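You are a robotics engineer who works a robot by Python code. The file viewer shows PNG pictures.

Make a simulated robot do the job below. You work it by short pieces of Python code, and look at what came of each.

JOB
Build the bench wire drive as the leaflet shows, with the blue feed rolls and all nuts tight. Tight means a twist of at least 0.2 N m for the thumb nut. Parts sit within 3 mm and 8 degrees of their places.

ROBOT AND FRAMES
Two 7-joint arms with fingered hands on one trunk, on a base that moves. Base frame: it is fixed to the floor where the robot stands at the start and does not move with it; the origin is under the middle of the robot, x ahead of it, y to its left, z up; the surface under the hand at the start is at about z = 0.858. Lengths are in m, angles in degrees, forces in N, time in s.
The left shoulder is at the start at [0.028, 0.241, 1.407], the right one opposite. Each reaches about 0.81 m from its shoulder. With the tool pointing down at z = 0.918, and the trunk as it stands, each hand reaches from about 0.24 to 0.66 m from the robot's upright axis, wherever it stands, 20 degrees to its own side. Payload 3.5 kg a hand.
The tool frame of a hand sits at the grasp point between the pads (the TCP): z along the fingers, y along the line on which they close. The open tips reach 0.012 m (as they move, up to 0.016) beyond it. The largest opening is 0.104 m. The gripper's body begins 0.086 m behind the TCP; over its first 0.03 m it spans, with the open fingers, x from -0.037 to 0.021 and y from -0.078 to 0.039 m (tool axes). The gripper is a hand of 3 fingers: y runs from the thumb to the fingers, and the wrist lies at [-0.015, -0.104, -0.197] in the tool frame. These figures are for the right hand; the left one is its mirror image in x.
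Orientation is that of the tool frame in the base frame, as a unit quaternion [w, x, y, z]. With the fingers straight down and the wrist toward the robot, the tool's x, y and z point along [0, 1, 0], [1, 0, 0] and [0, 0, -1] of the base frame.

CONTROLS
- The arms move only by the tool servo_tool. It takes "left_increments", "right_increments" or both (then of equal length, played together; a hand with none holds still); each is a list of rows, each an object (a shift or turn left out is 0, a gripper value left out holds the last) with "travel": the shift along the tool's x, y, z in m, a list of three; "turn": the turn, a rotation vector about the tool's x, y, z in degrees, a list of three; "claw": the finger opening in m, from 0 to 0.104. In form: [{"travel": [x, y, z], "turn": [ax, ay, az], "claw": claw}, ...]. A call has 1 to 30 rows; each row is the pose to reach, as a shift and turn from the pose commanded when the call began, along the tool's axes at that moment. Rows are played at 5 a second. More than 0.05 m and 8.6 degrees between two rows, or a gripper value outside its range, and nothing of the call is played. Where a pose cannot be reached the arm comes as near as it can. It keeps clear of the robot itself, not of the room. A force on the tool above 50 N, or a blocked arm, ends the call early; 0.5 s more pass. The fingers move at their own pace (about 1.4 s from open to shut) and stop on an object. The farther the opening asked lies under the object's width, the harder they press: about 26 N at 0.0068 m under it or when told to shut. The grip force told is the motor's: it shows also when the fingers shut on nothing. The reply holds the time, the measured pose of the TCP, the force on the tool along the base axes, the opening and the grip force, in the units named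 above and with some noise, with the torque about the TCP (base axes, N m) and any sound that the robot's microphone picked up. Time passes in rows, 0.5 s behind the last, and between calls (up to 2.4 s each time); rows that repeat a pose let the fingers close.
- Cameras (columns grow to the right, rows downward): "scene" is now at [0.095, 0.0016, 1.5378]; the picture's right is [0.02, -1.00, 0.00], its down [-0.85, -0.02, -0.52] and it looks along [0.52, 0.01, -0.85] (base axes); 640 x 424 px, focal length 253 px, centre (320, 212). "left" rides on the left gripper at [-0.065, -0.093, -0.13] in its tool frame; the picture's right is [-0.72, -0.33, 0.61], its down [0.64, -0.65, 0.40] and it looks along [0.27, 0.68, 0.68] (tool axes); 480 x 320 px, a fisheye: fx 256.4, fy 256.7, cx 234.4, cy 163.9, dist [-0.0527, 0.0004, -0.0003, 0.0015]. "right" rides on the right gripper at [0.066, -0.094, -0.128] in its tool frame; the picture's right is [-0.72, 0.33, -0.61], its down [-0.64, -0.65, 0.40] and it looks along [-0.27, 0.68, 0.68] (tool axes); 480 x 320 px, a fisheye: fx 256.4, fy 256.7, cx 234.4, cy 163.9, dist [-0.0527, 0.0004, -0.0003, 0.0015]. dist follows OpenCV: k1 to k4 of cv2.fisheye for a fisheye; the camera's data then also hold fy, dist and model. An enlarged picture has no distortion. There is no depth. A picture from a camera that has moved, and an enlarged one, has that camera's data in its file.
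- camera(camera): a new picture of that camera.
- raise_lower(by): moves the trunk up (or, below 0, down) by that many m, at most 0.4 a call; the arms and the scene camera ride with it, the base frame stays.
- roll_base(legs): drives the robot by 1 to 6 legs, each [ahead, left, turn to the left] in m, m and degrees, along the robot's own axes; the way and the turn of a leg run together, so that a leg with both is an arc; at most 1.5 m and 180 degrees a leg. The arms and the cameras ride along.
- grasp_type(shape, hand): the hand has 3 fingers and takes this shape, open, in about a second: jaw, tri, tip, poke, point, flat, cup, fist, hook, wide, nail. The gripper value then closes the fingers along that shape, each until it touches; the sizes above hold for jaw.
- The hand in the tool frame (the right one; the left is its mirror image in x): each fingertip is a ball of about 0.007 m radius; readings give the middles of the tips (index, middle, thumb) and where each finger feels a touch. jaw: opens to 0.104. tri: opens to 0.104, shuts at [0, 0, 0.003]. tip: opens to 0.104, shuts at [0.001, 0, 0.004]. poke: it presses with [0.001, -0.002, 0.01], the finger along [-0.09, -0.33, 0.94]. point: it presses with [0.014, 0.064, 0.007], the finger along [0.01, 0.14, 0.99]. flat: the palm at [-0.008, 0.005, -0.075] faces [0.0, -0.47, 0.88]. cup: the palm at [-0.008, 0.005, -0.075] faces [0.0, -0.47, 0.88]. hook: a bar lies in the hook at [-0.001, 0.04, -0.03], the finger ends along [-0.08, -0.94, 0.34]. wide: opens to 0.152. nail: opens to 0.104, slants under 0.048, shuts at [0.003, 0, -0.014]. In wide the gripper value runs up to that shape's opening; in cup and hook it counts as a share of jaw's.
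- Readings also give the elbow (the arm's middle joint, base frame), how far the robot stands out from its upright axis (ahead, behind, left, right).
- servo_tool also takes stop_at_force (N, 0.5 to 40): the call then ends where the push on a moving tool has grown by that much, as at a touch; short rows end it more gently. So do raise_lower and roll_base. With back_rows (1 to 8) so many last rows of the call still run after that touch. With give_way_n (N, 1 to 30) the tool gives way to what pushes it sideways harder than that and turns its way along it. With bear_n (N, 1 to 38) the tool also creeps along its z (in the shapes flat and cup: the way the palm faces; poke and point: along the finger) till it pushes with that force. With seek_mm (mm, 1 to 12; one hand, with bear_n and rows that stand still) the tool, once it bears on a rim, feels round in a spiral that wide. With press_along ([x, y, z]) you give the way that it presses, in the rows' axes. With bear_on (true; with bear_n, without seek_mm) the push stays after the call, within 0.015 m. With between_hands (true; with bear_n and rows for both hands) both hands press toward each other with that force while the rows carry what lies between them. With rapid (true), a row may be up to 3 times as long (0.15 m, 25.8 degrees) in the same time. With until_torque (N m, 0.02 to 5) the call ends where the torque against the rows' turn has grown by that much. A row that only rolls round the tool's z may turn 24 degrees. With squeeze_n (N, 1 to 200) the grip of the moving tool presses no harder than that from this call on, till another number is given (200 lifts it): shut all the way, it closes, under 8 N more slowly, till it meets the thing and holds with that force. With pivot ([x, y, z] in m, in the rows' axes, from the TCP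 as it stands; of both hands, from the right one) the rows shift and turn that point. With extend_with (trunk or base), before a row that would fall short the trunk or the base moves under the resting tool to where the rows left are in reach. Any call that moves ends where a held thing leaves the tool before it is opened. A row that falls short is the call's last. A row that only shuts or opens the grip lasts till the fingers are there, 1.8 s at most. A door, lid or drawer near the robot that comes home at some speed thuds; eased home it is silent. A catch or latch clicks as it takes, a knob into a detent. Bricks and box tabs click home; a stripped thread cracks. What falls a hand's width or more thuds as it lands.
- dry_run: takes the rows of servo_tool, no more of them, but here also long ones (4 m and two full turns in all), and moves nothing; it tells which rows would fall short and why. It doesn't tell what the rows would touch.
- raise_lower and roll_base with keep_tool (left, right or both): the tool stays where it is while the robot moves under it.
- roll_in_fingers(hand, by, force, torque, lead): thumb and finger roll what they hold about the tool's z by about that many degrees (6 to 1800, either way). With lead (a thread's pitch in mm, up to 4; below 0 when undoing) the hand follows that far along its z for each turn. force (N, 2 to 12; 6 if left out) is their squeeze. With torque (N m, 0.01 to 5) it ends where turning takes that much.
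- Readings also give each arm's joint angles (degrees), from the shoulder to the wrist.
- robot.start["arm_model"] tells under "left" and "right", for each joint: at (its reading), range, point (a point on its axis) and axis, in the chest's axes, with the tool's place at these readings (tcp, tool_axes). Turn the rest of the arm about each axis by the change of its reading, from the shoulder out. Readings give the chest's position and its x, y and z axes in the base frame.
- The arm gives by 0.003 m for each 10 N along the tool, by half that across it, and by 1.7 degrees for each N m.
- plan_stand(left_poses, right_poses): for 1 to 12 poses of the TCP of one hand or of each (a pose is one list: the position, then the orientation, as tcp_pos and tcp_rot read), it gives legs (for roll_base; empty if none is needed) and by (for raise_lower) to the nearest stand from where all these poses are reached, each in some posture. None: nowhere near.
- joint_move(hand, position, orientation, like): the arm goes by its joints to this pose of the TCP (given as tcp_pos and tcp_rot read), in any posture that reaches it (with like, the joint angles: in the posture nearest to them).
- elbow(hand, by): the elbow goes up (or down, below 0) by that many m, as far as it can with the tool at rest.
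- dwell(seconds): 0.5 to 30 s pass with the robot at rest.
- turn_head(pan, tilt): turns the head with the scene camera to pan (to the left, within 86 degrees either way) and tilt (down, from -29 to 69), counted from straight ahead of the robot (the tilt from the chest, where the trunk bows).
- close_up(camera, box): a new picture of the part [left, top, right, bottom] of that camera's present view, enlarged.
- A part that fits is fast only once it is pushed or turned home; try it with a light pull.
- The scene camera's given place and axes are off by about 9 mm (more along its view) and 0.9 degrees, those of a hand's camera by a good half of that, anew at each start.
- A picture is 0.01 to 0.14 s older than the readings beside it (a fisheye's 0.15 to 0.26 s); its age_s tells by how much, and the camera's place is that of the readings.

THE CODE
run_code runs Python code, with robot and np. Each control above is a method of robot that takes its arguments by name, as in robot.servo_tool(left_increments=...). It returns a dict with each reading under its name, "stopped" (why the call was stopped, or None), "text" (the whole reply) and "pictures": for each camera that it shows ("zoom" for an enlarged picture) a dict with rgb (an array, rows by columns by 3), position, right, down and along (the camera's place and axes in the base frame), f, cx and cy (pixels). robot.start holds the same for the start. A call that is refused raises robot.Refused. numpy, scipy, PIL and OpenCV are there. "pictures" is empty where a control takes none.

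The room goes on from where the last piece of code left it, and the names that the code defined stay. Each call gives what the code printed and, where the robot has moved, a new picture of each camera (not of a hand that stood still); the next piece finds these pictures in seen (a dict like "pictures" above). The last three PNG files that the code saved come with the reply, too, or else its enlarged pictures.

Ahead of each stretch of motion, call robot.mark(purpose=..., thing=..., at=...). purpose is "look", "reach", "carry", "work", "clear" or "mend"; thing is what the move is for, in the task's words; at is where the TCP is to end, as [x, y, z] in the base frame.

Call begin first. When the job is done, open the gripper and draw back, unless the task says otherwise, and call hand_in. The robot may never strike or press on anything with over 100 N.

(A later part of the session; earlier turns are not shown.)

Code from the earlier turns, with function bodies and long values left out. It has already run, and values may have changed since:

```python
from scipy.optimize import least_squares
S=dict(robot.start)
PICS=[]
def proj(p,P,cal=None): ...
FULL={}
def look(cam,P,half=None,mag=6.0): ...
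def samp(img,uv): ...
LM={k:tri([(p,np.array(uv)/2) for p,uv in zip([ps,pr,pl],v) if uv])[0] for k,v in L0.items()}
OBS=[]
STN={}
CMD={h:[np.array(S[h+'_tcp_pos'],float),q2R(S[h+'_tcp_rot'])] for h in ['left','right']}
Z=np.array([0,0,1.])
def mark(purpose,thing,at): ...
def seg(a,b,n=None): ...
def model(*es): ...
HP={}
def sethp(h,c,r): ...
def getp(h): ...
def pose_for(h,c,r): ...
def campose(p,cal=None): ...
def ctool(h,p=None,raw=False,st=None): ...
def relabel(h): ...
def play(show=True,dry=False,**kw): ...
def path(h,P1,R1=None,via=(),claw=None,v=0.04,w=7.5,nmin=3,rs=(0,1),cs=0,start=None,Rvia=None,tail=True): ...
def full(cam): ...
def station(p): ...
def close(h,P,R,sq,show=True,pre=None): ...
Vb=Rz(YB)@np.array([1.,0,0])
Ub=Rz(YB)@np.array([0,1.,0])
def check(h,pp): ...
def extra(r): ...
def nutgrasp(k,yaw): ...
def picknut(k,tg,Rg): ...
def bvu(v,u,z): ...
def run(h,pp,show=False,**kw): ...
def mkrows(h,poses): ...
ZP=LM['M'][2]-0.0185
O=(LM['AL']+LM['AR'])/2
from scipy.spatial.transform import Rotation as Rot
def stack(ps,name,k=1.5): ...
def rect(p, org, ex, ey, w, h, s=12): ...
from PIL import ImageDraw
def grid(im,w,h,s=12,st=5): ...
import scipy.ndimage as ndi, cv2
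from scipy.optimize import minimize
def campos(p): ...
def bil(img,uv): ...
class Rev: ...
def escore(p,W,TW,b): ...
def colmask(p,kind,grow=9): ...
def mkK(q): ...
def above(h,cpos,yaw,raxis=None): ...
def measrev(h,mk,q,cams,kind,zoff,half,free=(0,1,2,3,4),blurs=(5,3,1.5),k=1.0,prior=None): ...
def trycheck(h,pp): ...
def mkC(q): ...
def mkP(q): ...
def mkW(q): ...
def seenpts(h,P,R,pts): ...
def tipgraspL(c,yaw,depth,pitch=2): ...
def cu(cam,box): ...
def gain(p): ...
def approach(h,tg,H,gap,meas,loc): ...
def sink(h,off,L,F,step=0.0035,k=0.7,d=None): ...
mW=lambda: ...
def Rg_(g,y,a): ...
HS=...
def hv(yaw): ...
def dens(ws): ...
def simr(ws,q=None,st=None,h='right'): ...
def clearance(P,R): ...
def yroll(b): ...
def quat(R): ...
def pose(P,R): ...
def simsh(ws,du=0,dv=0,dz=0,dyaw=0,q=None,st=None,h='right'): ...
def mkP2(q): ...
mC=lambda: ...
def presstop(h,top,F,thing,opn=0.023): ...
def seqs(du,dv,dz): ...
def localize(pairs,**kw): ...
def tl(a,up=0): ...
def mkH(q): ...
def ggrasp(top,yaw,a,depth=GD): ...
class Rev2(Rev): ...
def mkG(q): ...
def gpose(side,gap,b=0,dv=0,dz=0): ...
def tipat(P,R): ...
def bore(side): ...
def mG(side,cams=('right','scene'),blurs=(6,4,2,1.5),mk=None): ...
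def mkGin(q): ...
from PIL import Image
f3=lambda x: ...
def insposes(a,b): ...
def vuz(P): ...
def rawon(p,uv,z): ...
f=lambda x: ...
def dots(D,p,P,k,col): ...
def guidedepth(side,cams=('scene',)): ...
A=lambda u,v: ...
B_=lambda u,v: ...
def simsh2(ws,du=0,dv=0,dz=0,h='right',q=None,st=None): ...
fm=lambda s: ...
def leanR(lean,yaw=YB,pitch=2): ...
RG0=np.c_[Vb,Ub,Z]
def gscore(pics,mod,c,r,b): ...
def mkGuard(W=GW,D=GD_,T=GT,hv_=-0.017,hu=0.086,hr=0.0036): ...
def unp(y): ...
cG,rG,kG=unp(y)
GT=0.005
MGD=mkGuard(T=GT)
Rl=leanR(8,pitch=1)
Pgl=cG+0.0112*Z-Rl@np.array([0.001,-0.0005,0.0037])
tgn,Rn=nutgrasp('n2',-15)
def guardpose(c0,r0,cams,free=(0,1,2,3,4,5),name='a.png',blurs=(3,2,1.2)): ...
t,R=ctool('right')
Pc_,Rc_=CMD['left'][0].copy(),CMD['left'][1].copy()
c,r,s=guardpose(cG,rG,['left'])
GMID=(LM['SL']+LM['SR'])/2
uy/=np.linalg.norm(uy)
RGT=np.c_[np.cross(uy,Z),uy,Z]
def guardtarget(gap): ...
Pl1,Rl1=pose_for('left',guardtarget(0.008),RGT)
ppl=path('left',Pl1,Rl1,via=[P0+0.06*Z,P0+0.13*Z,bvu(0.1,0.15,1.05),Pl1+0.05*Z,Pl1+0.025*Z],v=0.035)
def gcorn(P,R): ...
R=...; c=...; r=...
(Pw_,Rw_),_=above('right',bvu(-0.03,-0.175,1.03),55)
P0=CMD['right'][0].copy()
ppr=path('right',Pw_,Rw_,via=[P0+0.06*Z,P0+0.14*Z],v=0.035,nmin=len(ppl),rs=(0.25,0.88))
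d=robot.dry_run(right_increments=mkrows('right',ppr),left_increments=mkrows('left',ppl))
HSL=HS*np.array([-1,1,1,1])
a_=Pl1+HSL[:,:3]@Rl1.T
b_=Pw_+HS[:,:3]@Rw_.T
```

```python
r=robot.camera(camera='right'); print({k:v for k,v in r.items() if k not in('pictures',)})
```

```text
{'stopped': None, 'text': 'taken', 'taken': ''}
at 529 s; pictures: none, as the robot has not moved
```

```python
mark('carry','yellow guard',pose_for('left',guardtarget(-0.020),RGT)[0])
hl=[(CMD['left'][0],CMD['left'][1],None)]; hr_=[(CMD['right'][0],CMD['right'][1],None)]
r=play(left=hl+ppl,right=hr_+ppr,show=False); print(r['stopped'],extra(r))
print({k:S.get(k) for k in ('left_tcp_pos','left_force','left_opening','left_finger_force','left_fingertips','left_joint angles','right_tcp_pos','right_opening','right_finger_force','right_elbow','right_joint angles')})
for cm in ('scene','left','right'): full(cm)
stack([look('left',LM['SR'],0.03),look('left',LM['SL'],0.03),look('right',LM['SR'],0.03),look('right',LM['SL'],0.03)],'a.png',0.95)
stack([look('scene',GMID,0.08)],'c.png',2)
```

```text
None []
{'left_tcp_pos': [0.424, 0.0057, 1.0151], 'left_force': [0.1, 0.9, -0.6], 'left_opening': 0.006, 'left_finger_force': 14.2, 'left_fingertips': [[-0.0067, 0.0075, 0.0033], [0.0115, 0.0069, 0.004], [0.0009, -0.0171, 0.0027]], 'left_joint angles': [62.3, -13.7, -87.1, 86.1, 20.3, -93.1, 94.8], 'right_tcp_pos': [0.376, -0.1628, 1.0284], 'right_opening': 0.0231, 'right_finger_force': 6.3, 'right_elbow': [0.0578, -0.2983, 1.2992], 'right_joint angles': [24.9, 85.8, -39.2, 109.8, 112.6, -49.6, -56.6]}
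at 533 s; pictures: scene, right, left, a.png, c.png
```

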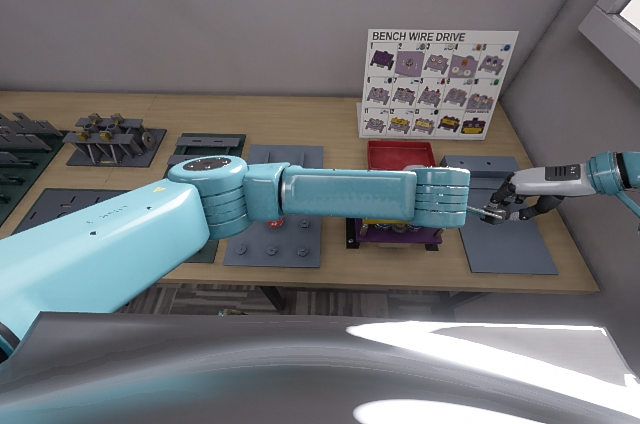

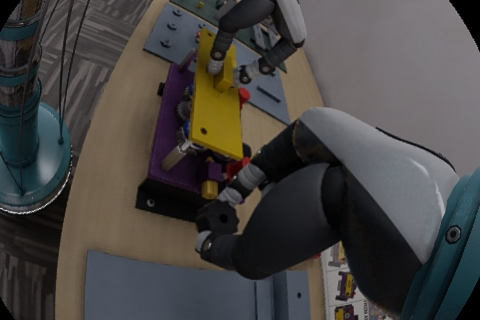

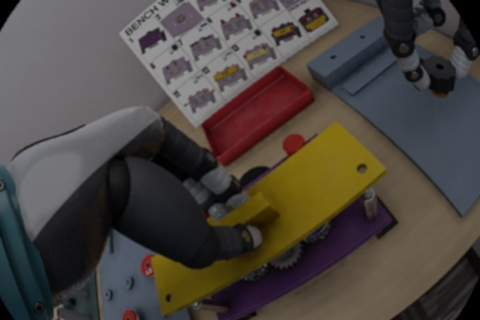

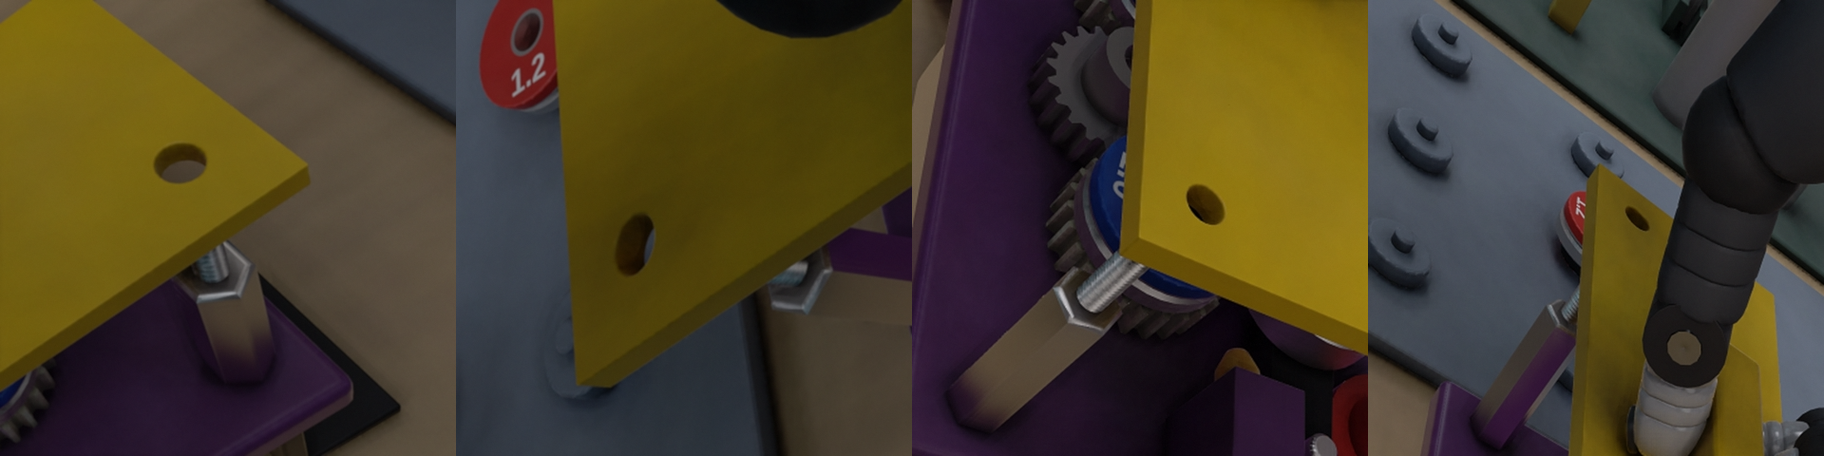

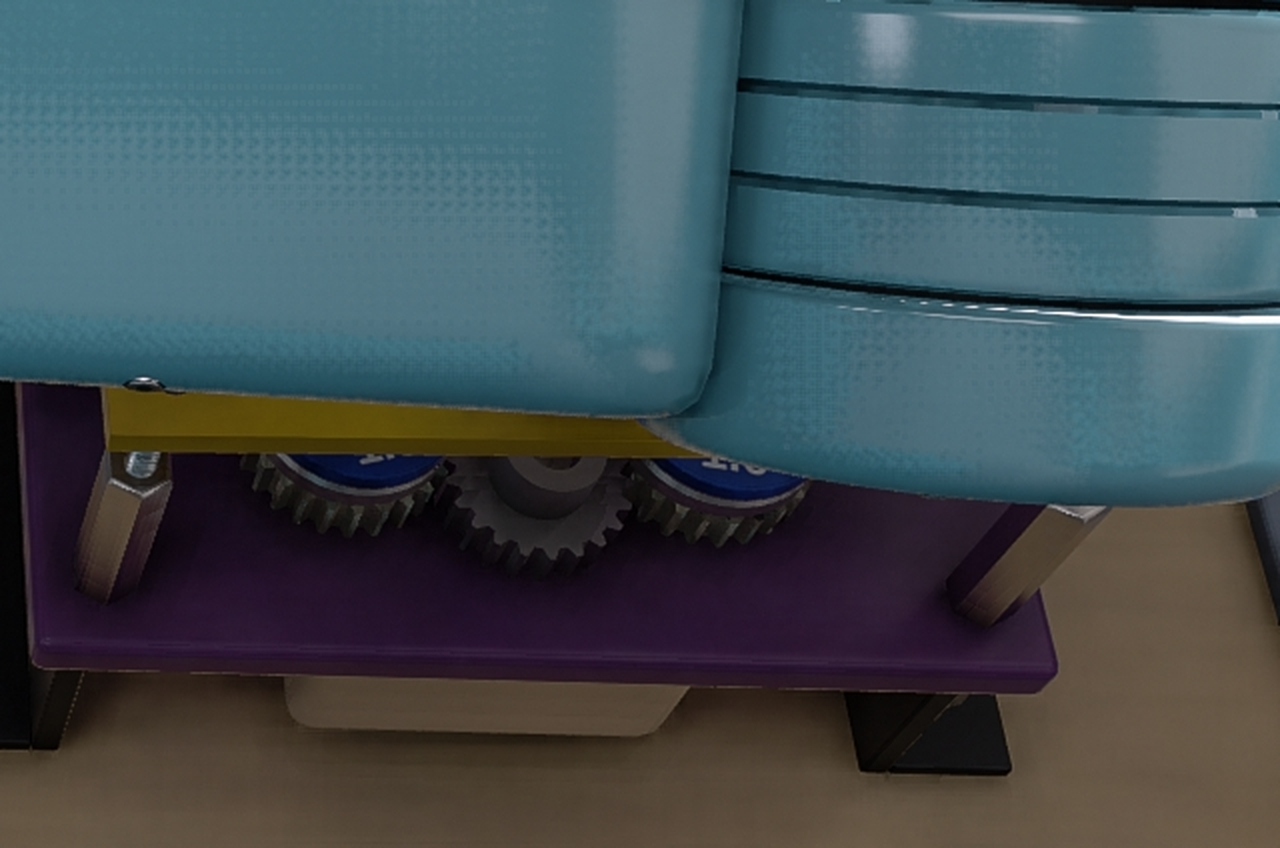

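```python
print(type(PICS),len(PICS))
cand={'SL':[],'SR':[]}
for ob in OBS:
    if ob['name'] in cand: cand[ob['name']].append(ob['p'])
for k in cand:
    print(k,len(cand[k]))
    for p in cand[k][-16:]:
        t=campose(p)[1]; d=t-LM[k]; H_,W_=p['rgb'].shape[:2]; uv=proj(p,np.array([LM[k],LM[k]-0.02*Z,LM[k]-0.066*Z]))
        print('  ',p['cam'],p.get('t'),np.round([d@Vb,d@Ub,d[2]],2),(W_,H_),uv.round().tolist())
```

```text
<class 'list'> 2246
SL 177
   scene 482.1 [-0.26 -0.04  0.47] (640, 424) [[320.0, 212.0], [323.0, 238.0], [328.0, 293.0]]
   left 482.1 [0.02 0.14 0.13] (480, 480) [[200.0, 268.0], [194.0, 378.0], [184.0, 568.0]]
   scene 483.2 [-0.26 -0.04  0.47] (640, 424) [[320.0, 212.0], [322.0, 238.0], [328.0, 293.0]]
   left 483.2 [0.02 0.14 0.13] (480, 480) [[199.0, 267.0], [193.0, 377.0], [183.0, 568.0]]
   scene 485.7 [-0.26 -0.04  0.47] (640, 424) [[320.0, 212.0], [323.0, 238.0], [328.0, 293.0]]
   left 485.7 [0.02 0.14 0.13] (480, 480) [[205.0, 268.0], [198.0, 379.0], [188.0, 569.0]]
   scene 487.6 [-0.26 -0.04  0.47] (640, 424) [[320.0, 212.0], [323.0, 238.0], [328.0, 293.0]]
   left 487.6 [0.02 0.14 0.13] (480, 480) [[191.0, 266.0], [185.0, 376.0], [175.0, 566.0]]
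   scene 489.1 [-0.26 -0.04  0.47] (640, 424) [[320.0, 212.0], [323.0, 238.0], [328.0, 293.0]]
   left 489.1 [0.02 0.14 0.13] (480, 480) [[200.0, 269.0], [194.0, 379.0], [184.0, 570.0]]
   scene 499.7 [-0.26 -0.04  0.47] (640, 424) [[320.0, 212.0], [323.0, 238.0], [328.0, 293.0]]
   scene 507.0 [-0.28  0.09  0.55] (640, 424) [[319.0, 212.0], [312.0, 234.0], [298.0, 279.0]]
   left 507.0 [0.01 0.27 0.21] (480, 480) [[199.0, 276.0], [203.0, 348.0], [212.0, 488.0]]
   scene 523.3 [-0.28  0.09  0.55] (640, 424) [[320.0, 212.0], [313.0, 234.0], [299.0, 279.0]]
   scene 524.8 [-0.27  0.09  0.47] (640, 424) [[320.0, 212.0], [311.0, 239.0], [293.0, 294.0]]
   scene 526.2 [-0.27  0.09  0.47] (640, 424) [[320.0, 212.0], [311.0, 239.0], [293.0, 294.0]]
SR 109
   scene 477.3 [-0.26  0.14  0.47] (640, 424) [[320.0, 212.0], [308.0, 238.0], [281.0, 292.0]]
   right 482.1 [-0.04 -0.14  0.07] (480, 480) [[269.0, 219.0], [387.0, 326.0], [598.0, 519.0]]
   scene 482.1 [-0.26  0.14  0.47] (640, 424) [[320.0, 212.0], [307.0, 238.0], [281.0, 292.0]]
   right 483.2 [-0.04 -0.15  0.06] (480, 480) [[272.0, 230.0], [386.0, 339.0], [594.0, 537.0]]
   scene 483.2 [-0.26  0.14  0.47] (640, 424) [[320.0, 212.0], [307.0, 238.0], [281.0, 292.0]]
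   right 485.7 [-0.04 -0.11  0.06] (480, 480) [[273.0, 215.0], [396.0, 346.0], [612.0, 578.0]]
   scene 485.7 [-0.26  0.13  0.47] (640, 424) [[320.0, 212.0], [307.0, 238.0], [282.0, 292.0]]
   right 487.6 [-0.04 -0.11  0.06] (480, 480) [[287.0, 212.0], [409.0, 344.0], [624.0, 574.0]]
   scene 487.6 [-0.26  0.13  0.47] (640, 424) [[320.0, 212.0], [307.0, 238.0], [282.0, 292.0]]
   right 489.1 [-0.04 -0.11  0.06] (480, 480) [[276.0, 212.0], [397.0, 341.0], [612.0, 568.0]]
   scene 489.1 [-0.26  0.14  0.47] (640, 424) [[320.0, 212.0], [308.0, 238.0], [281.0, 292.0]]
   scene 499.7 [-0.26  0.14  0.47] (640, 424) [[320.0, 212.0], [308.0, 238.0], [281.0, 292.0]]
   scene 507.0 [-0.28  0.26  0.55] (640, 424) [[319.0, 212.0], [301.0, 234.0], [262.0, 279.0]]
   scene 523.3 [-0.28  0.26  0.55] (640, 424) [[320.0, 212.0], [302.0, 234.0], [263.0, 279.0]]
   scene 524.8 [-0.27  0.26  0.47] (640, 424) [[320.0, 212.0], [296.0, 238.0], [247.0, 293.0]]
   scene 526.2 [-0.27  0.26  0.47] (640, 424) [[320.0, 212.0], [296.0, 238.0], [247.0, 293.0]]
at 533 s; pictures: none, as the robot has not moved
```

```python
def pick(k,cam,t): return [p for p in cand[k] if p['cam']==cam and abs(p.get('t',0)-t)<0.2][0]
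PSL=[pick('SL','scene',526.2),pick('SL','left',489.1),pick('SL','left',507.0),pick('SL','scene',489.1)]
PSR=[pick('SR','scene',526.2),pick('SR','right',489.1),pick('SR','right',483.2),pick('SR','scene',489.1)]
for ks,nm,pl in (('SL','a.png',PSL),('SR','b.png',PSR)):
    ims=[grid(rect(p,np.r_[LM[ks][:2],ZP+0.0465],-Ub,Vb,0.026,0.026,s=18),0.026,0.026,s=18) for p in pl]
    stack(ims,nm,1.0)
```

```text
at 533 s; pictures: a.png, b.png
```

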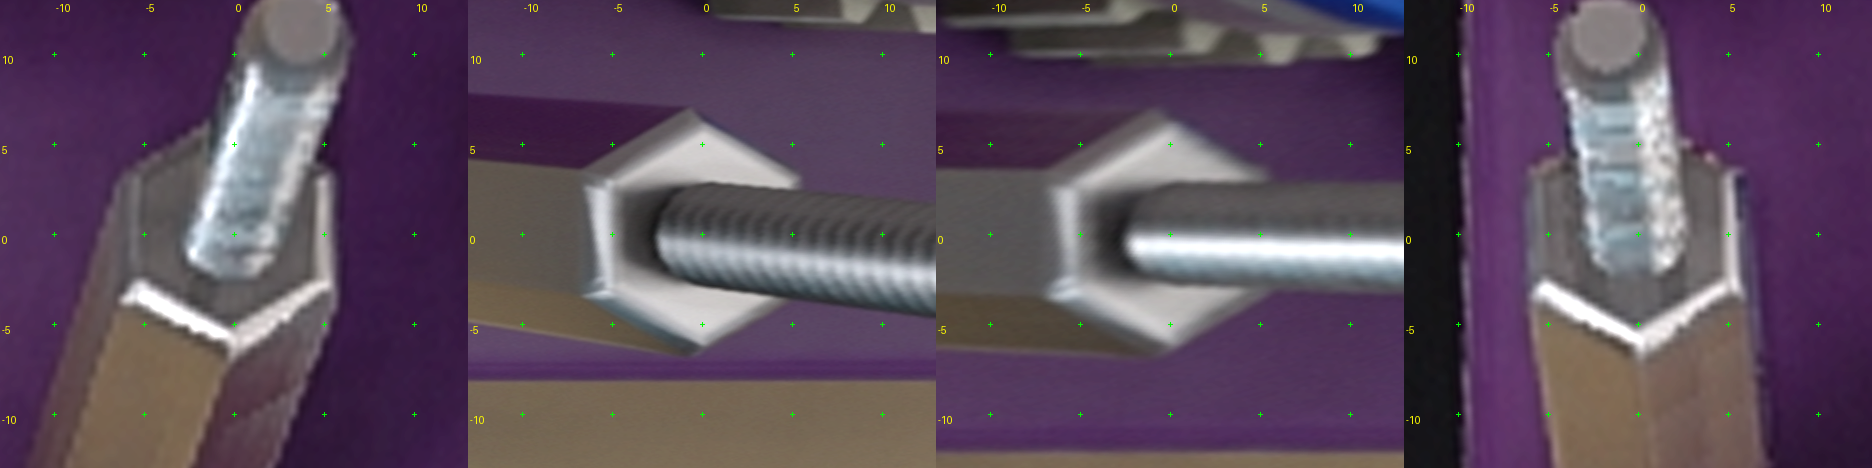

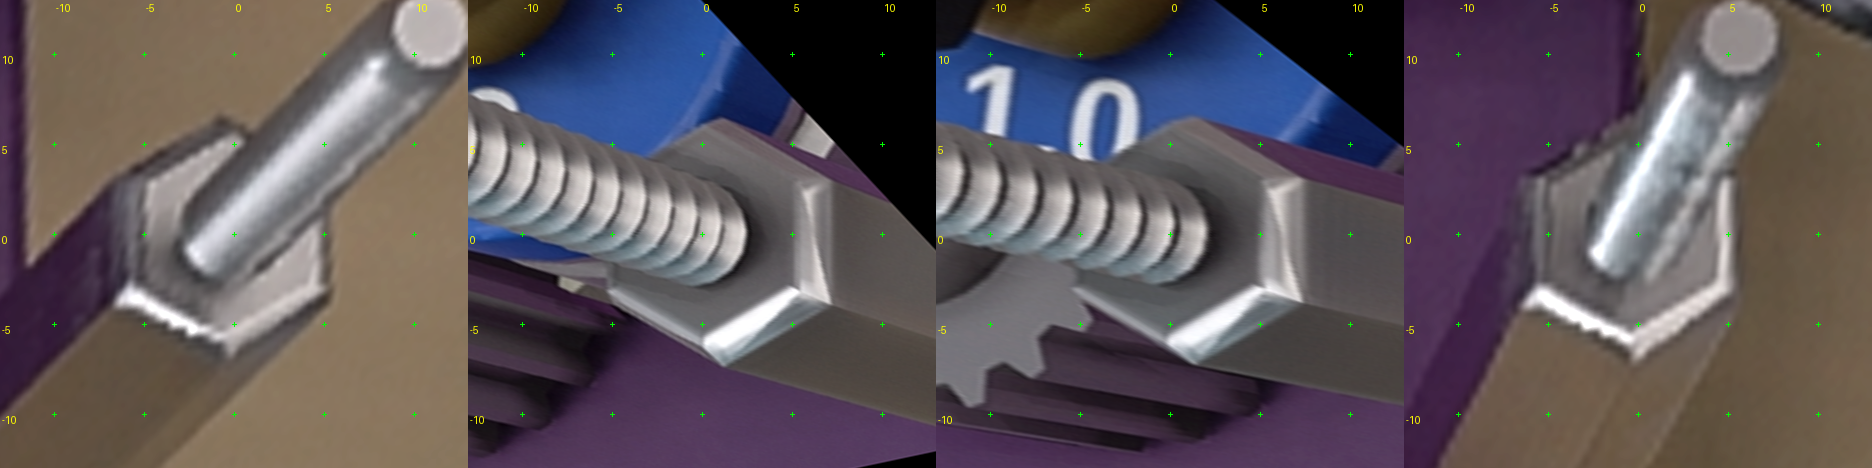

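```python
def postmodel(k,cam,zmax=0.052):
    c=np.r_[LM[k][:2],ZP]; V=[c+0.00693*(np.cos(a)*Vb+np.sin(a)*Ub) for a in np.radians(np.arange(0,360,60))]
    d=cam-c; es=[]; vis=[]
    for i in range(6):
        m=(V[i]+V[(i+1)%6])/2; vis.append((cam-m)@(m-c)>0)
    for i in range(6):
        if vis[i]: es+=[seg(V[i]+0.0459*Z,V[(i+1)%6]+0.0459*Z,10),seg(V[i],V[(i+1)%6],8)]
        if vis[i] or vis[i-1]: es.append(seg(V[i]+0.002*Z,V[i]+0.045*Z,30))
    n=np.cross(d,Z); n/=np.linalg.norm(n)
    if zmax>0.048: es+=[seg(c+s*0.0028*n+0.048*Z,c+s*0.0028*n+zmax*Z,8) for s in (1,-1)]
    return model(*es)
def notocc(p,P):
    im=p['rgb'].astype(float); H_,Wd=im.shape[:2]; uv=proj(p,P)
    ok=(uv[:,0]>6)&(uv[:,0]<Wd-7)&(uv[:,1]>6)&(uv[:,1]<H_-7)
    yel=(im[...,0]>2.4*im[...,2]+8)&(im[...,1]>2.0*im[...,2]+5)&(im[...,1]>0.6*im[...,0]); teal=(im[...,1]>1.3*im[...,0]+5)&(im[...,2]>1.3*im[...,0]+5)&(im[...,1]>0.75*im[...,2])
    m=cv2.dilate(cv2.morphologyEx((yel|teal).astype(np.uint8),cv2.MORPH_OPEN,np.ones((7,7),np.uint8)),np.ones((11,11),np.uint8))
    return ok&(m[np.clip(uv[:,1],0,H_-1).astype(int),np.clip(uv[:,0],0,Wd-1).astype(int)]==0)
def locposts(cm,ks=('SL','SR'),name=None,blurs=(6,4,2,1.2),st=1.5):
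    full(cm); stn=station(FULL[cm]); STN.setdefault(stn,np.zeros(6)); s0=STN[stn].copy()
    pics=[look(cm,np.r_[LM[k][:2],ZP+0.032],0.032) for k in ks]; cam=campose(FULL[cm])[1]
    mods=[postmodel(k,cam) for k in ks]
    for p in pics: assert station(p)==stn or True
    sts={station(p) for p in pics}|{stn}
    def setst(y):
        for s_ in sts: STN[s_]=s0+np.r_[np.radians(y[:3]*0.1),y[3:]*1e-3]
    y=np.zeros(6)
    for b in blurs:
        setst(y); sel=[notocc(p,m[0]) for p,m in zip(pics,mods)]
        def sc(y):
            setst(y); return -sum(escore(p,m[0][ok],m[1][ok],b).sum()/100 for p,m,ok in zip(pics,mods,sel) if ok.sum()>3)+0.02*((y[:3]**2).sum()+(y[3:]**2).sum()/st**2)
        o_=minimize(sc,y,method='Nelder-Mead',options=dict(initial_simplex=np.vstack([y,y+np.eye(6)*0.2*b]),xatol=0.01,fatol=1e-4,maxfev=2000)); y=o_.x
    setst(y); ims=[]
    for p,m,ok in zip(pics,mods,sel):
        a_=p['rgb'].astype(float); I=Image.fromarray(np.clip(a_*230/max(60,np.percentile(a_,98)),0,255).astype(np.uint8)); D=ImageDraw.Draw(I)
        for u,v in proj(p,m[0][ok])+0.5: D.ellipse([u-1,v-1,u+.6,v+.6],fill=(0,255,0))
        ims.append(np.array(I))
    print(cm,'rot',(y[:3]*0.1).round(2),'shift',y[3:].round(2),'score %.1f'%-o_.fun,[int(s.sum()) for s in sel])
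    return ims
i1=locposts('left'); i2=locposts('right'); i3=locposts('scene',st=0.5)
stack(i1+i2,'b.png',0.98); stack(i3,'c.png',1.3)
def guardrep(c,r):
    out=[]
    for k,s_ in (('SL',1),('SR',-1)):
        d=c+r@np.array([-0.017,s_*0.086,-GT])-LM[k]; out.append(d); print(k,'hole off (v,u,z)',f(d))
    print('rot (roll,pitch,yaw)',np.degrees(Rot.from_matrix(RGT.T@r).as_rotvec()).round(2)); return out
c0_,r0_=getp('left'); guardrep(c0_,r0_)
c,r,s=guardpose(c0_,r0_,['left','right'],blurs=(6,4,2,1.2)); print(s); guardrep(c,r)
```

```text
left rot [ 0.02 -0.15  0.21] shift [ 0.46 -0.02  0.03] score 7.9 [122, 176]
right rot [-0.03 -0.02 -0.04] shift [-0.15 -0.59 -0.07] score 12.8 [157, 190]
scene rot [-0.01  0.02  0.05] shift [0.01 0.06 0.25] score 11.2 [173, 143]
SL hole off (v,u,z) [ 0.29 -0.4  10.38]
SR hole off (v,u,z) [ 0.27 -0.49  9.88]
rot (roll,pitch,yaw) [ 0.23  0.   -0.01]
14.057918182277584
SL hole off (v,u,z) [-0.96 -1.07 10.07]
SR hole off (v,u,z) [ 0.93 -1.15  9.77]
rot (roll,pitch,yaw) [0.15 1.44 0.63]
at 533 s; pictures: b.png, c.png, a.png
```

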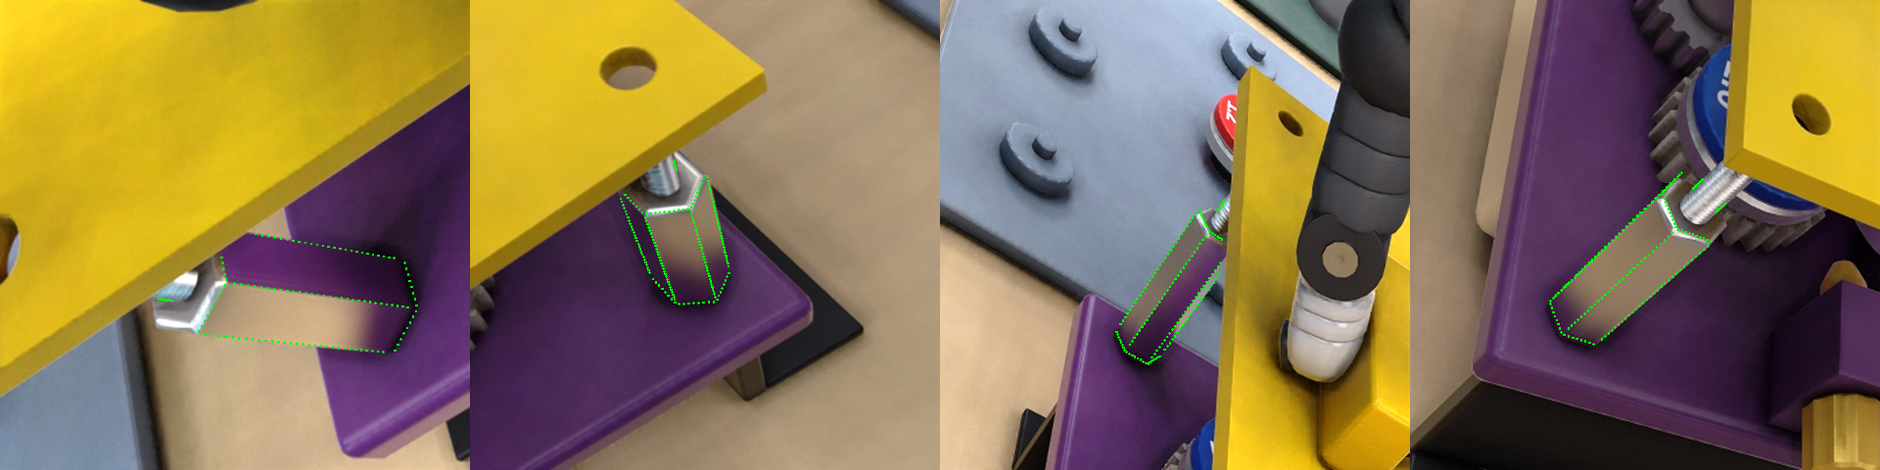

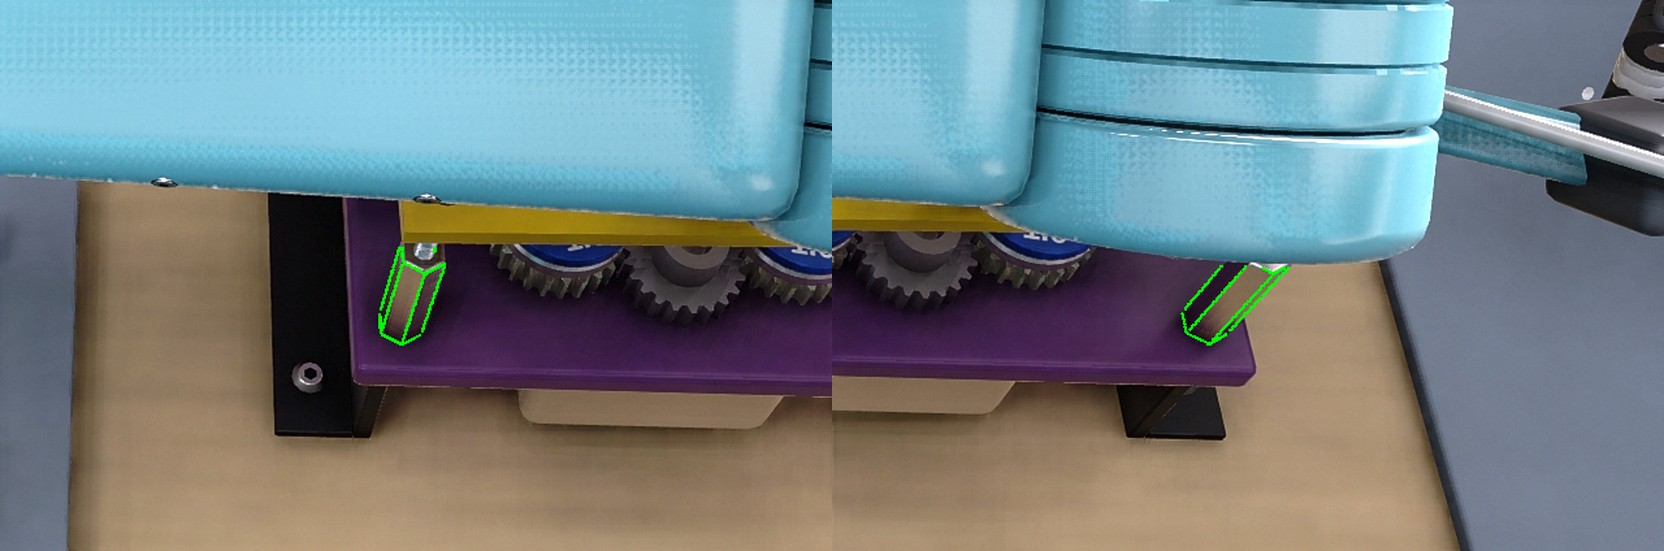

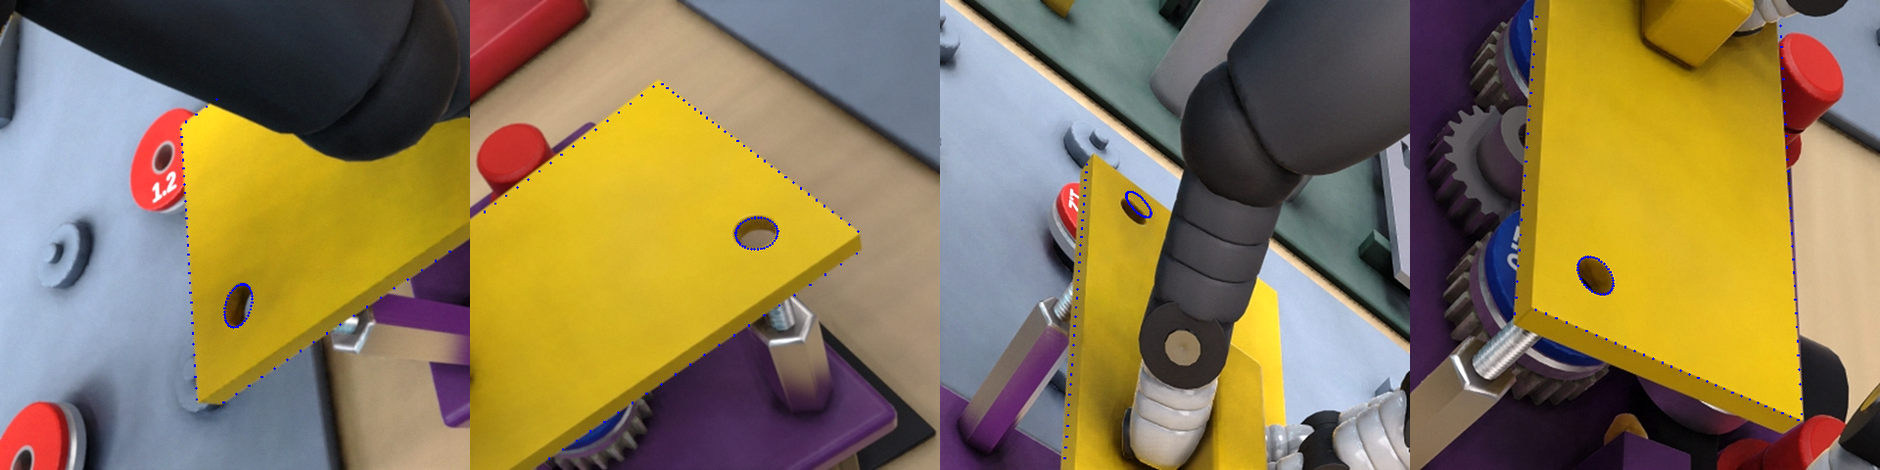

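```python
def edgefind(p,P,T,srch,sg=1.0):
    key=('g',sg)
    if key not in p:
        im=np.sqrt(p['rgb'].astype(np.float32)+4)*12
        p[key]=(ndi.gaussian_filter(im,(sg,sg,0),order=(0,1,0)),ndi.gaussian_filter(im,(sg,sg,0),order=(1,0,0)))
    gx,gy=p[key]; uv=proj(p,P); t=proj(p,P+1e-4*T)-uv; t/=np.linalg.norm(t,axis=1)[:,None]+1e-12; n=np.c_[-t[:,1],t[:,0]]
    ss=np.arange(-srch,srch+0.01,0.25); G=np.zeros((len(P),len(ss)))
    for j,s_ in enumerate(ss):
        for a_ in (-1.5,0,1.5):
            q=uv+s_*n+a_*t; G[:,j]+=np.linalg.norm(samp(gx,q)*n[:,:1]+samp(gy,q)*n[:,1:],axis=1)/3
    j=G.argmax(1); g=G.max(1); good=(j>0)&(j<len(ss)-1)&(g>2.0)
    return uv+ss[j][:,None]*n,n,good,g
def yelnear(p,P,w):
    im=p['rgb'].astype(float); H_,Wd=im.shape[:2]; uv=proj(p,P)
    ok=(uv[:,0]>8)&(uv[:,0]<Wd-9)&(uv[:,1]>8)&(uv[:,1]<H_-9)
    m=((im[...,0]>2.4*im[...,2]+8)&(im[...,1]>2.0*im[...,2]+5)&(im[...,1]>0.6*im[...,0])).astype(np.uint8)
    m=cv2.dilate(cv2.morphologyEx(m,cv2.MORPH_OPEN,np.ones((3,3),np.uint8)),np.ones((w,w),np.uint8))
    return ok&(m[np.clip(uv[:,1],0,H_-1).astype(int),np.clip(uv[:,0],0,Wd-1).astype(int)]>0)
def joint(c0,r0,cams=('left','right','scene'),sched=(7,5,3,2),name='a.png',posts=True):
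    items=[]; sts={}; s0={}
    for cm in cams:
        stn=station(FULL[cm]); STN.setdefault(stn,np.zeros(6)); s0[cm]=STN[stn].copy(); sts[cm]={stn}; cam=campose(FULL[cm])[1]
        for k,s_ in (('SL',1),('SR',-1)):
            if cm=='scene' and k=='SR' and not SCENE_SR: continue
            if posts:
                p=look(cm,np.r_[LM[k][:2],ZP+0.032],0.032); items.append((cm,p,'post',postmodel(k,cam,zmax=0.0))); sts[cm].add(station(p))
            p=look(cm,c0+s_*0.078*r0[:,1]-0.005*r0[:,0],0.036); items.append((cm,p,'guard',MGD)); sts[cm].add(station(p))
    def app(x):
        for i,cm in enumerate(cams):
            for s_ in sts[cm]: STN[s_]=s0[cm]+np.r_[np.radians(x[6+6*i:9+6*i]*0.1),x[9+6*i:12+6*i]*1e-3]
        return c0+x[:3]*1e-3,Rot.from_rotvec(np.radians(x[3:6])).as_matrix()@r0
    x=np.zeros(6+6*len(cams))
    for srch in sched:
        c,r=app(x); ms=[]
        for cm,p,kd,(P,T) in items:
            Pw,Tw=(P,T) if kd=='post' else (c+P@r.T,T@r.T)
            ok=notocc(p,Pw) if kd=='post' else yelnear(p,Pw,2*int(srch)+1)
            if ok.sum()<3: ms.append(None); continue
            q,n,good,g=edgefind(p,Pw[ok],Tw[ok],srch); idx=np.where(ok)[0][good]; ms.append((idx,q[good],n[good],np.minimum(g[good]/6,1)))
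        def res(x):
            c,r=app(x); o=[]
            for (cm,p,kd,(P,T)),m in zip(items,ms):
                if m is None or len(m[0])==0: continue
                Pw=P[m[0]] if kd=='post' else c+P[m[0]]@r.T
                o.append(((proj(p,Pw)-m[1])*m[2]).sum(1)*m[3])
            pri=np.concatenate([x[6+6*i:12+6*i]*(1.0 if cm!='scene' else 2.0) for i,cm in enumerate(cams)])*0.7
            return np.concatenate(o+[pri])
        o_=least_squares(res,x,loss='soft_l1',f_scale=0.6,diff_step=None,x_scale=1.0); x=o_.x
    c,r=app(x); ims=[]
    for (cm,p,kd,(P,T)),m in zip(items,ms):
        if kd!='guard' or m is None: continue
        a_=p['rgb'].astype(float); I=Image.fromarray(np.clip(a_*230/max(60,np.percentile(a_,98)),0,255).astype(np.uint8)); D=ImageDraw.Draw(I)
        for u,v in proj(p,c+P[m[0]]@r.T)+0.5: D.ellipse([u-1,v-1,u+.6,v+.6],fill=(0,0,255))
        if cm!='scene': ims.append(np.array(I))
    if ims: stack(ims,name,min(1.2,1880/sum(i.shape[1] for i in ims)))
    print('med resid px %.2f n %d'%(np.median(abs(o_.fun)),len(o_.fun)),'cams',[x[6+6*i:12+6*i].round(1).tolist() for i in range(len(cams))])
    return c,r
SCENE_SR=False
c,r=joint(c,r); guardrep(c,r)
c,r=joint(c,r,sched=(3,2,2)); guardrep(c,r)
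```

```text
med resid px 0.34 n 1077 cams [[0.8, -1.5, -1.2, 0.9, 0.8, 0.7], [7.7, 3.0, 1.3, -1.7, 2.8, 3.2], [-0.3, -0.1, -1.5, -0.1, -0.1, 0.5]]
SL hole off (v,u,z) [-0.98 -0.92  8.65]
SR hole off (v,u,z) [ 1.14 -1.    9.33]
rot (roll,pitch,yaw) [-0.18  0.96  0.7 ]
med resid px 0.29 n 1080 cams [[-0.3, 0.6, -0.3, -0.3, -0.2, -0.0], [-1.6, -0.4, -0.2, 0.4, -0.8, -0.4], [-0.3, 0.0, -0.7, 0.0, -0.1, 0.4]]
SL hole off (v,u,z) [-0.91 -0.83  8.65]
SR hole off (v,u,z) [ 1.11 -0.9   9.67]
rot (roll,pitch,yaw) [-0.29  1.05  0.67]
at 533 s; pictures: a.png
```

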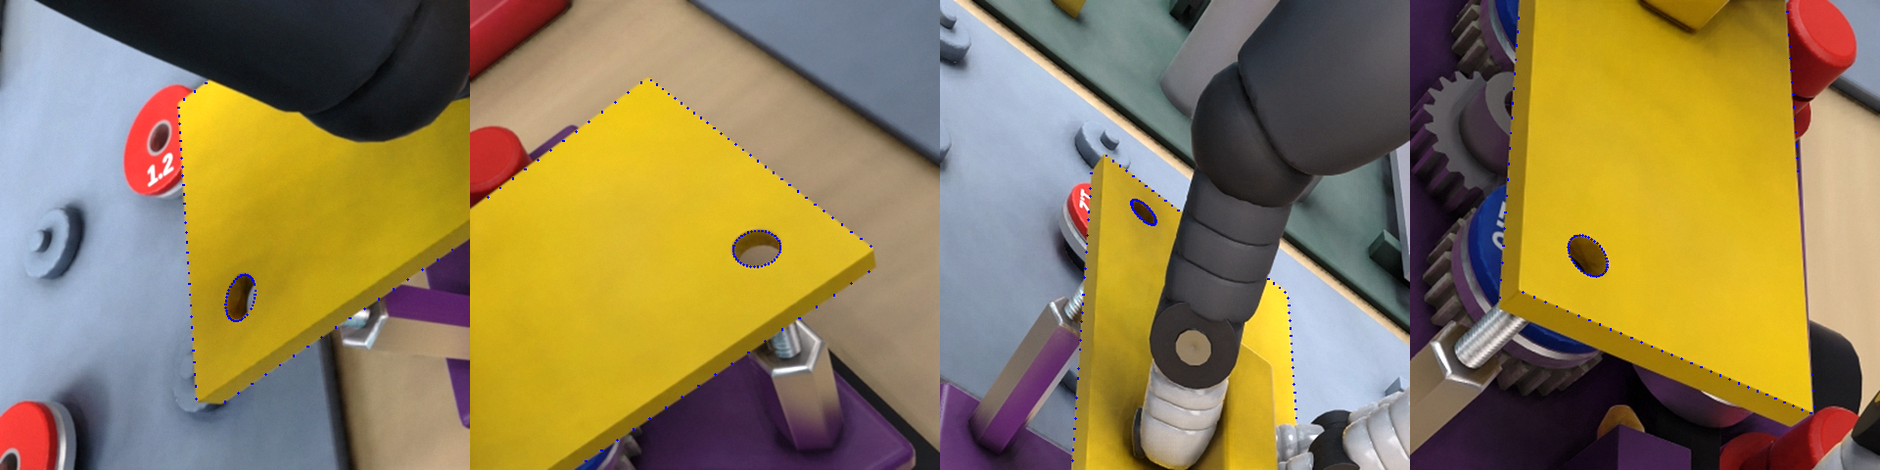

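```python
print(S['clock'],S['left_tcp_pos'])
sethp('left',c,r); relabel('left')
P1,R1=pose_for('left',guardtarget(0.002),RGT)
print(f(P1-CMD['left'][0]),np.degrees(Rot.from_matrix(R1@CMD['left'][1].T).as_rotvec()).round(2))
mark('carry','yellow guard',pose_for('left',guardtarget(-0.020),RGT)[0])
run('left',path('left',P1,R1,v=0.004,w=2,nmin=4))
def measguard():
    for cm in ('left','right','scene'): full(cm)
    i1=locposts('left'); i2=locposts('right')
    c0_,r0_=getp('left')
    c,r=joint(c0_,r0_); c,r=joint(c,r,sched=(3,2,2)); d=guardrep(c,r); return c,r,d
c,r,dd=measguard(); print(S['left_force'],S['left_joint angles'])
```

```text
533.4 [0.424, 0.0057, 1.0151]
in hand [ 2.14 -3.56 13.92] tilt (np.float64(2.74), np.float64(-7.62))
[-0.45  0.53 -6.79] [ 0.11 -1.09 -0.67]
  check left: elbow u 0.399 z 1.181 ik err 0.0 end q [ 62. -14. -89.  86.  19. -92.  95.] margin [108.   9.  58.  58. 144.  22.  77.]
left 4 rows t 534.5 [0.4232, 0.0062, 1.0077] F [-0.6, 1.2, -0.2] open 0.006 13.8 []
left rot [ 0.01 -0.08 -0.04] shift [0.07 0.2  1.11] score 7.0 [110, 158]
right rot [ 0.02  0.03 -0.02] shift [-0.32 -0.06  0.02] score 12.6 [137, 186]
med resid px 0.31 n 1015 cams [[0.3, -1.1, 0.8, 0.5, 0.2, 0.0], [-1.6, -0.6, 0.2, 0.5, -0.6, -1.4], [0.1, -0.0, 0.1, 0.1, 1.0, 2.3]]
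med resid px 0.26 n 1036 cams [[-0.8, 0.9, 0.1, -0.3, -0.3, 0.2], [-0.2, 0.3, -0.1, -0.1, -0.1, -0.0], [0.7, 0.2, 0.3, 0.3, 0.9, 2.4]]
SL hole off (v,u,z) [ 0.06 -0.03  2.39]
SR hole off (v,u,z) [ 0.1  -0.12  3.15]
rot (roll,pitch,yaw) [-0.19  0.24  0.01]
[-0.6, 1.2, -0.2] [61.8, -13.3, -88.2, 86.3, 19.2, -92.2, 94.9]
at 535 s; pictures: scene, left, a.png
```

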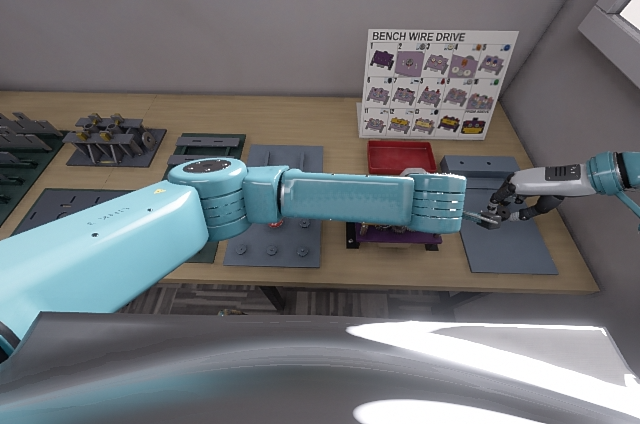

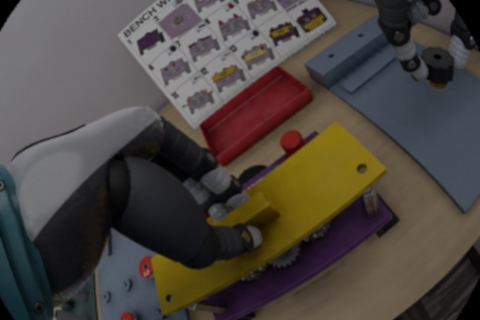

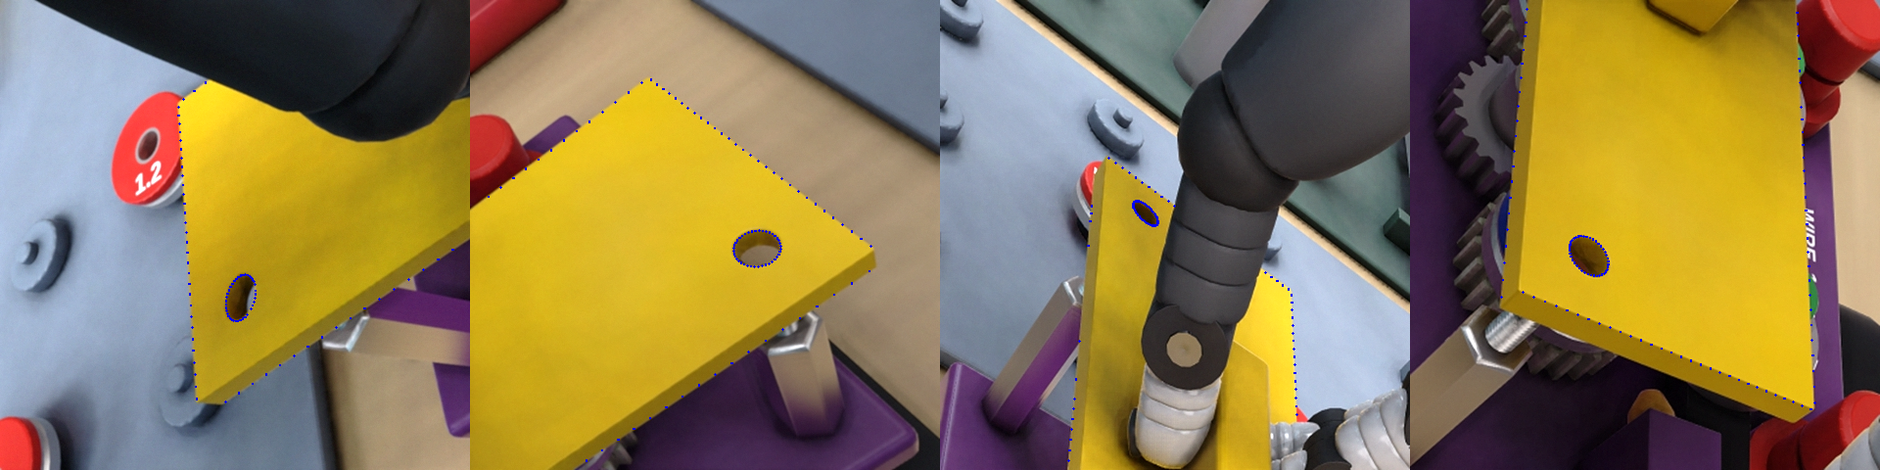

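```python
sethp('left',c,r); relabel('left')
z0=S['left_tcp_pos'][2]
sink('left',(dd[0]+dd[1])/2,0.027,4,step=0.0035)
print('sank',(z0-S['left_tcp_pos'][2])*1000,S['left_wrist_torque'],S['left_fingertips'])
for cm in ('left','right','scene'): full(cm)
stack([look('left',LM['SR']-0.012*Z,0.025),look('left',LM['SL']-0.012*Z,0.025),look('right',LM['SR']-0.012*Z,0.025),look('right',LM['SL']-0.012*Z,0.025)],'c.png',0.97)
```

```text
in hand [ 2.13 -3.56 13.94] tilt (np.float64(2.61), np.float64(-7.62))
stopped in row 8 (left hand): the force on the tool changed by as much as was asked; the commanded pose now lies on the row's line, as far along as the tool got [] [-0.7, 0.3, 0.7]
sank 22.90000000000003 [-0.01, -0.02, 0.01] [[-0.0067, 0.0075, 0.0033], [0.0115, 0.0069, 0.004], [-0.0016, -0.0173, 0.0028]]
at 537 s; pictures: scene, left, c.png
```

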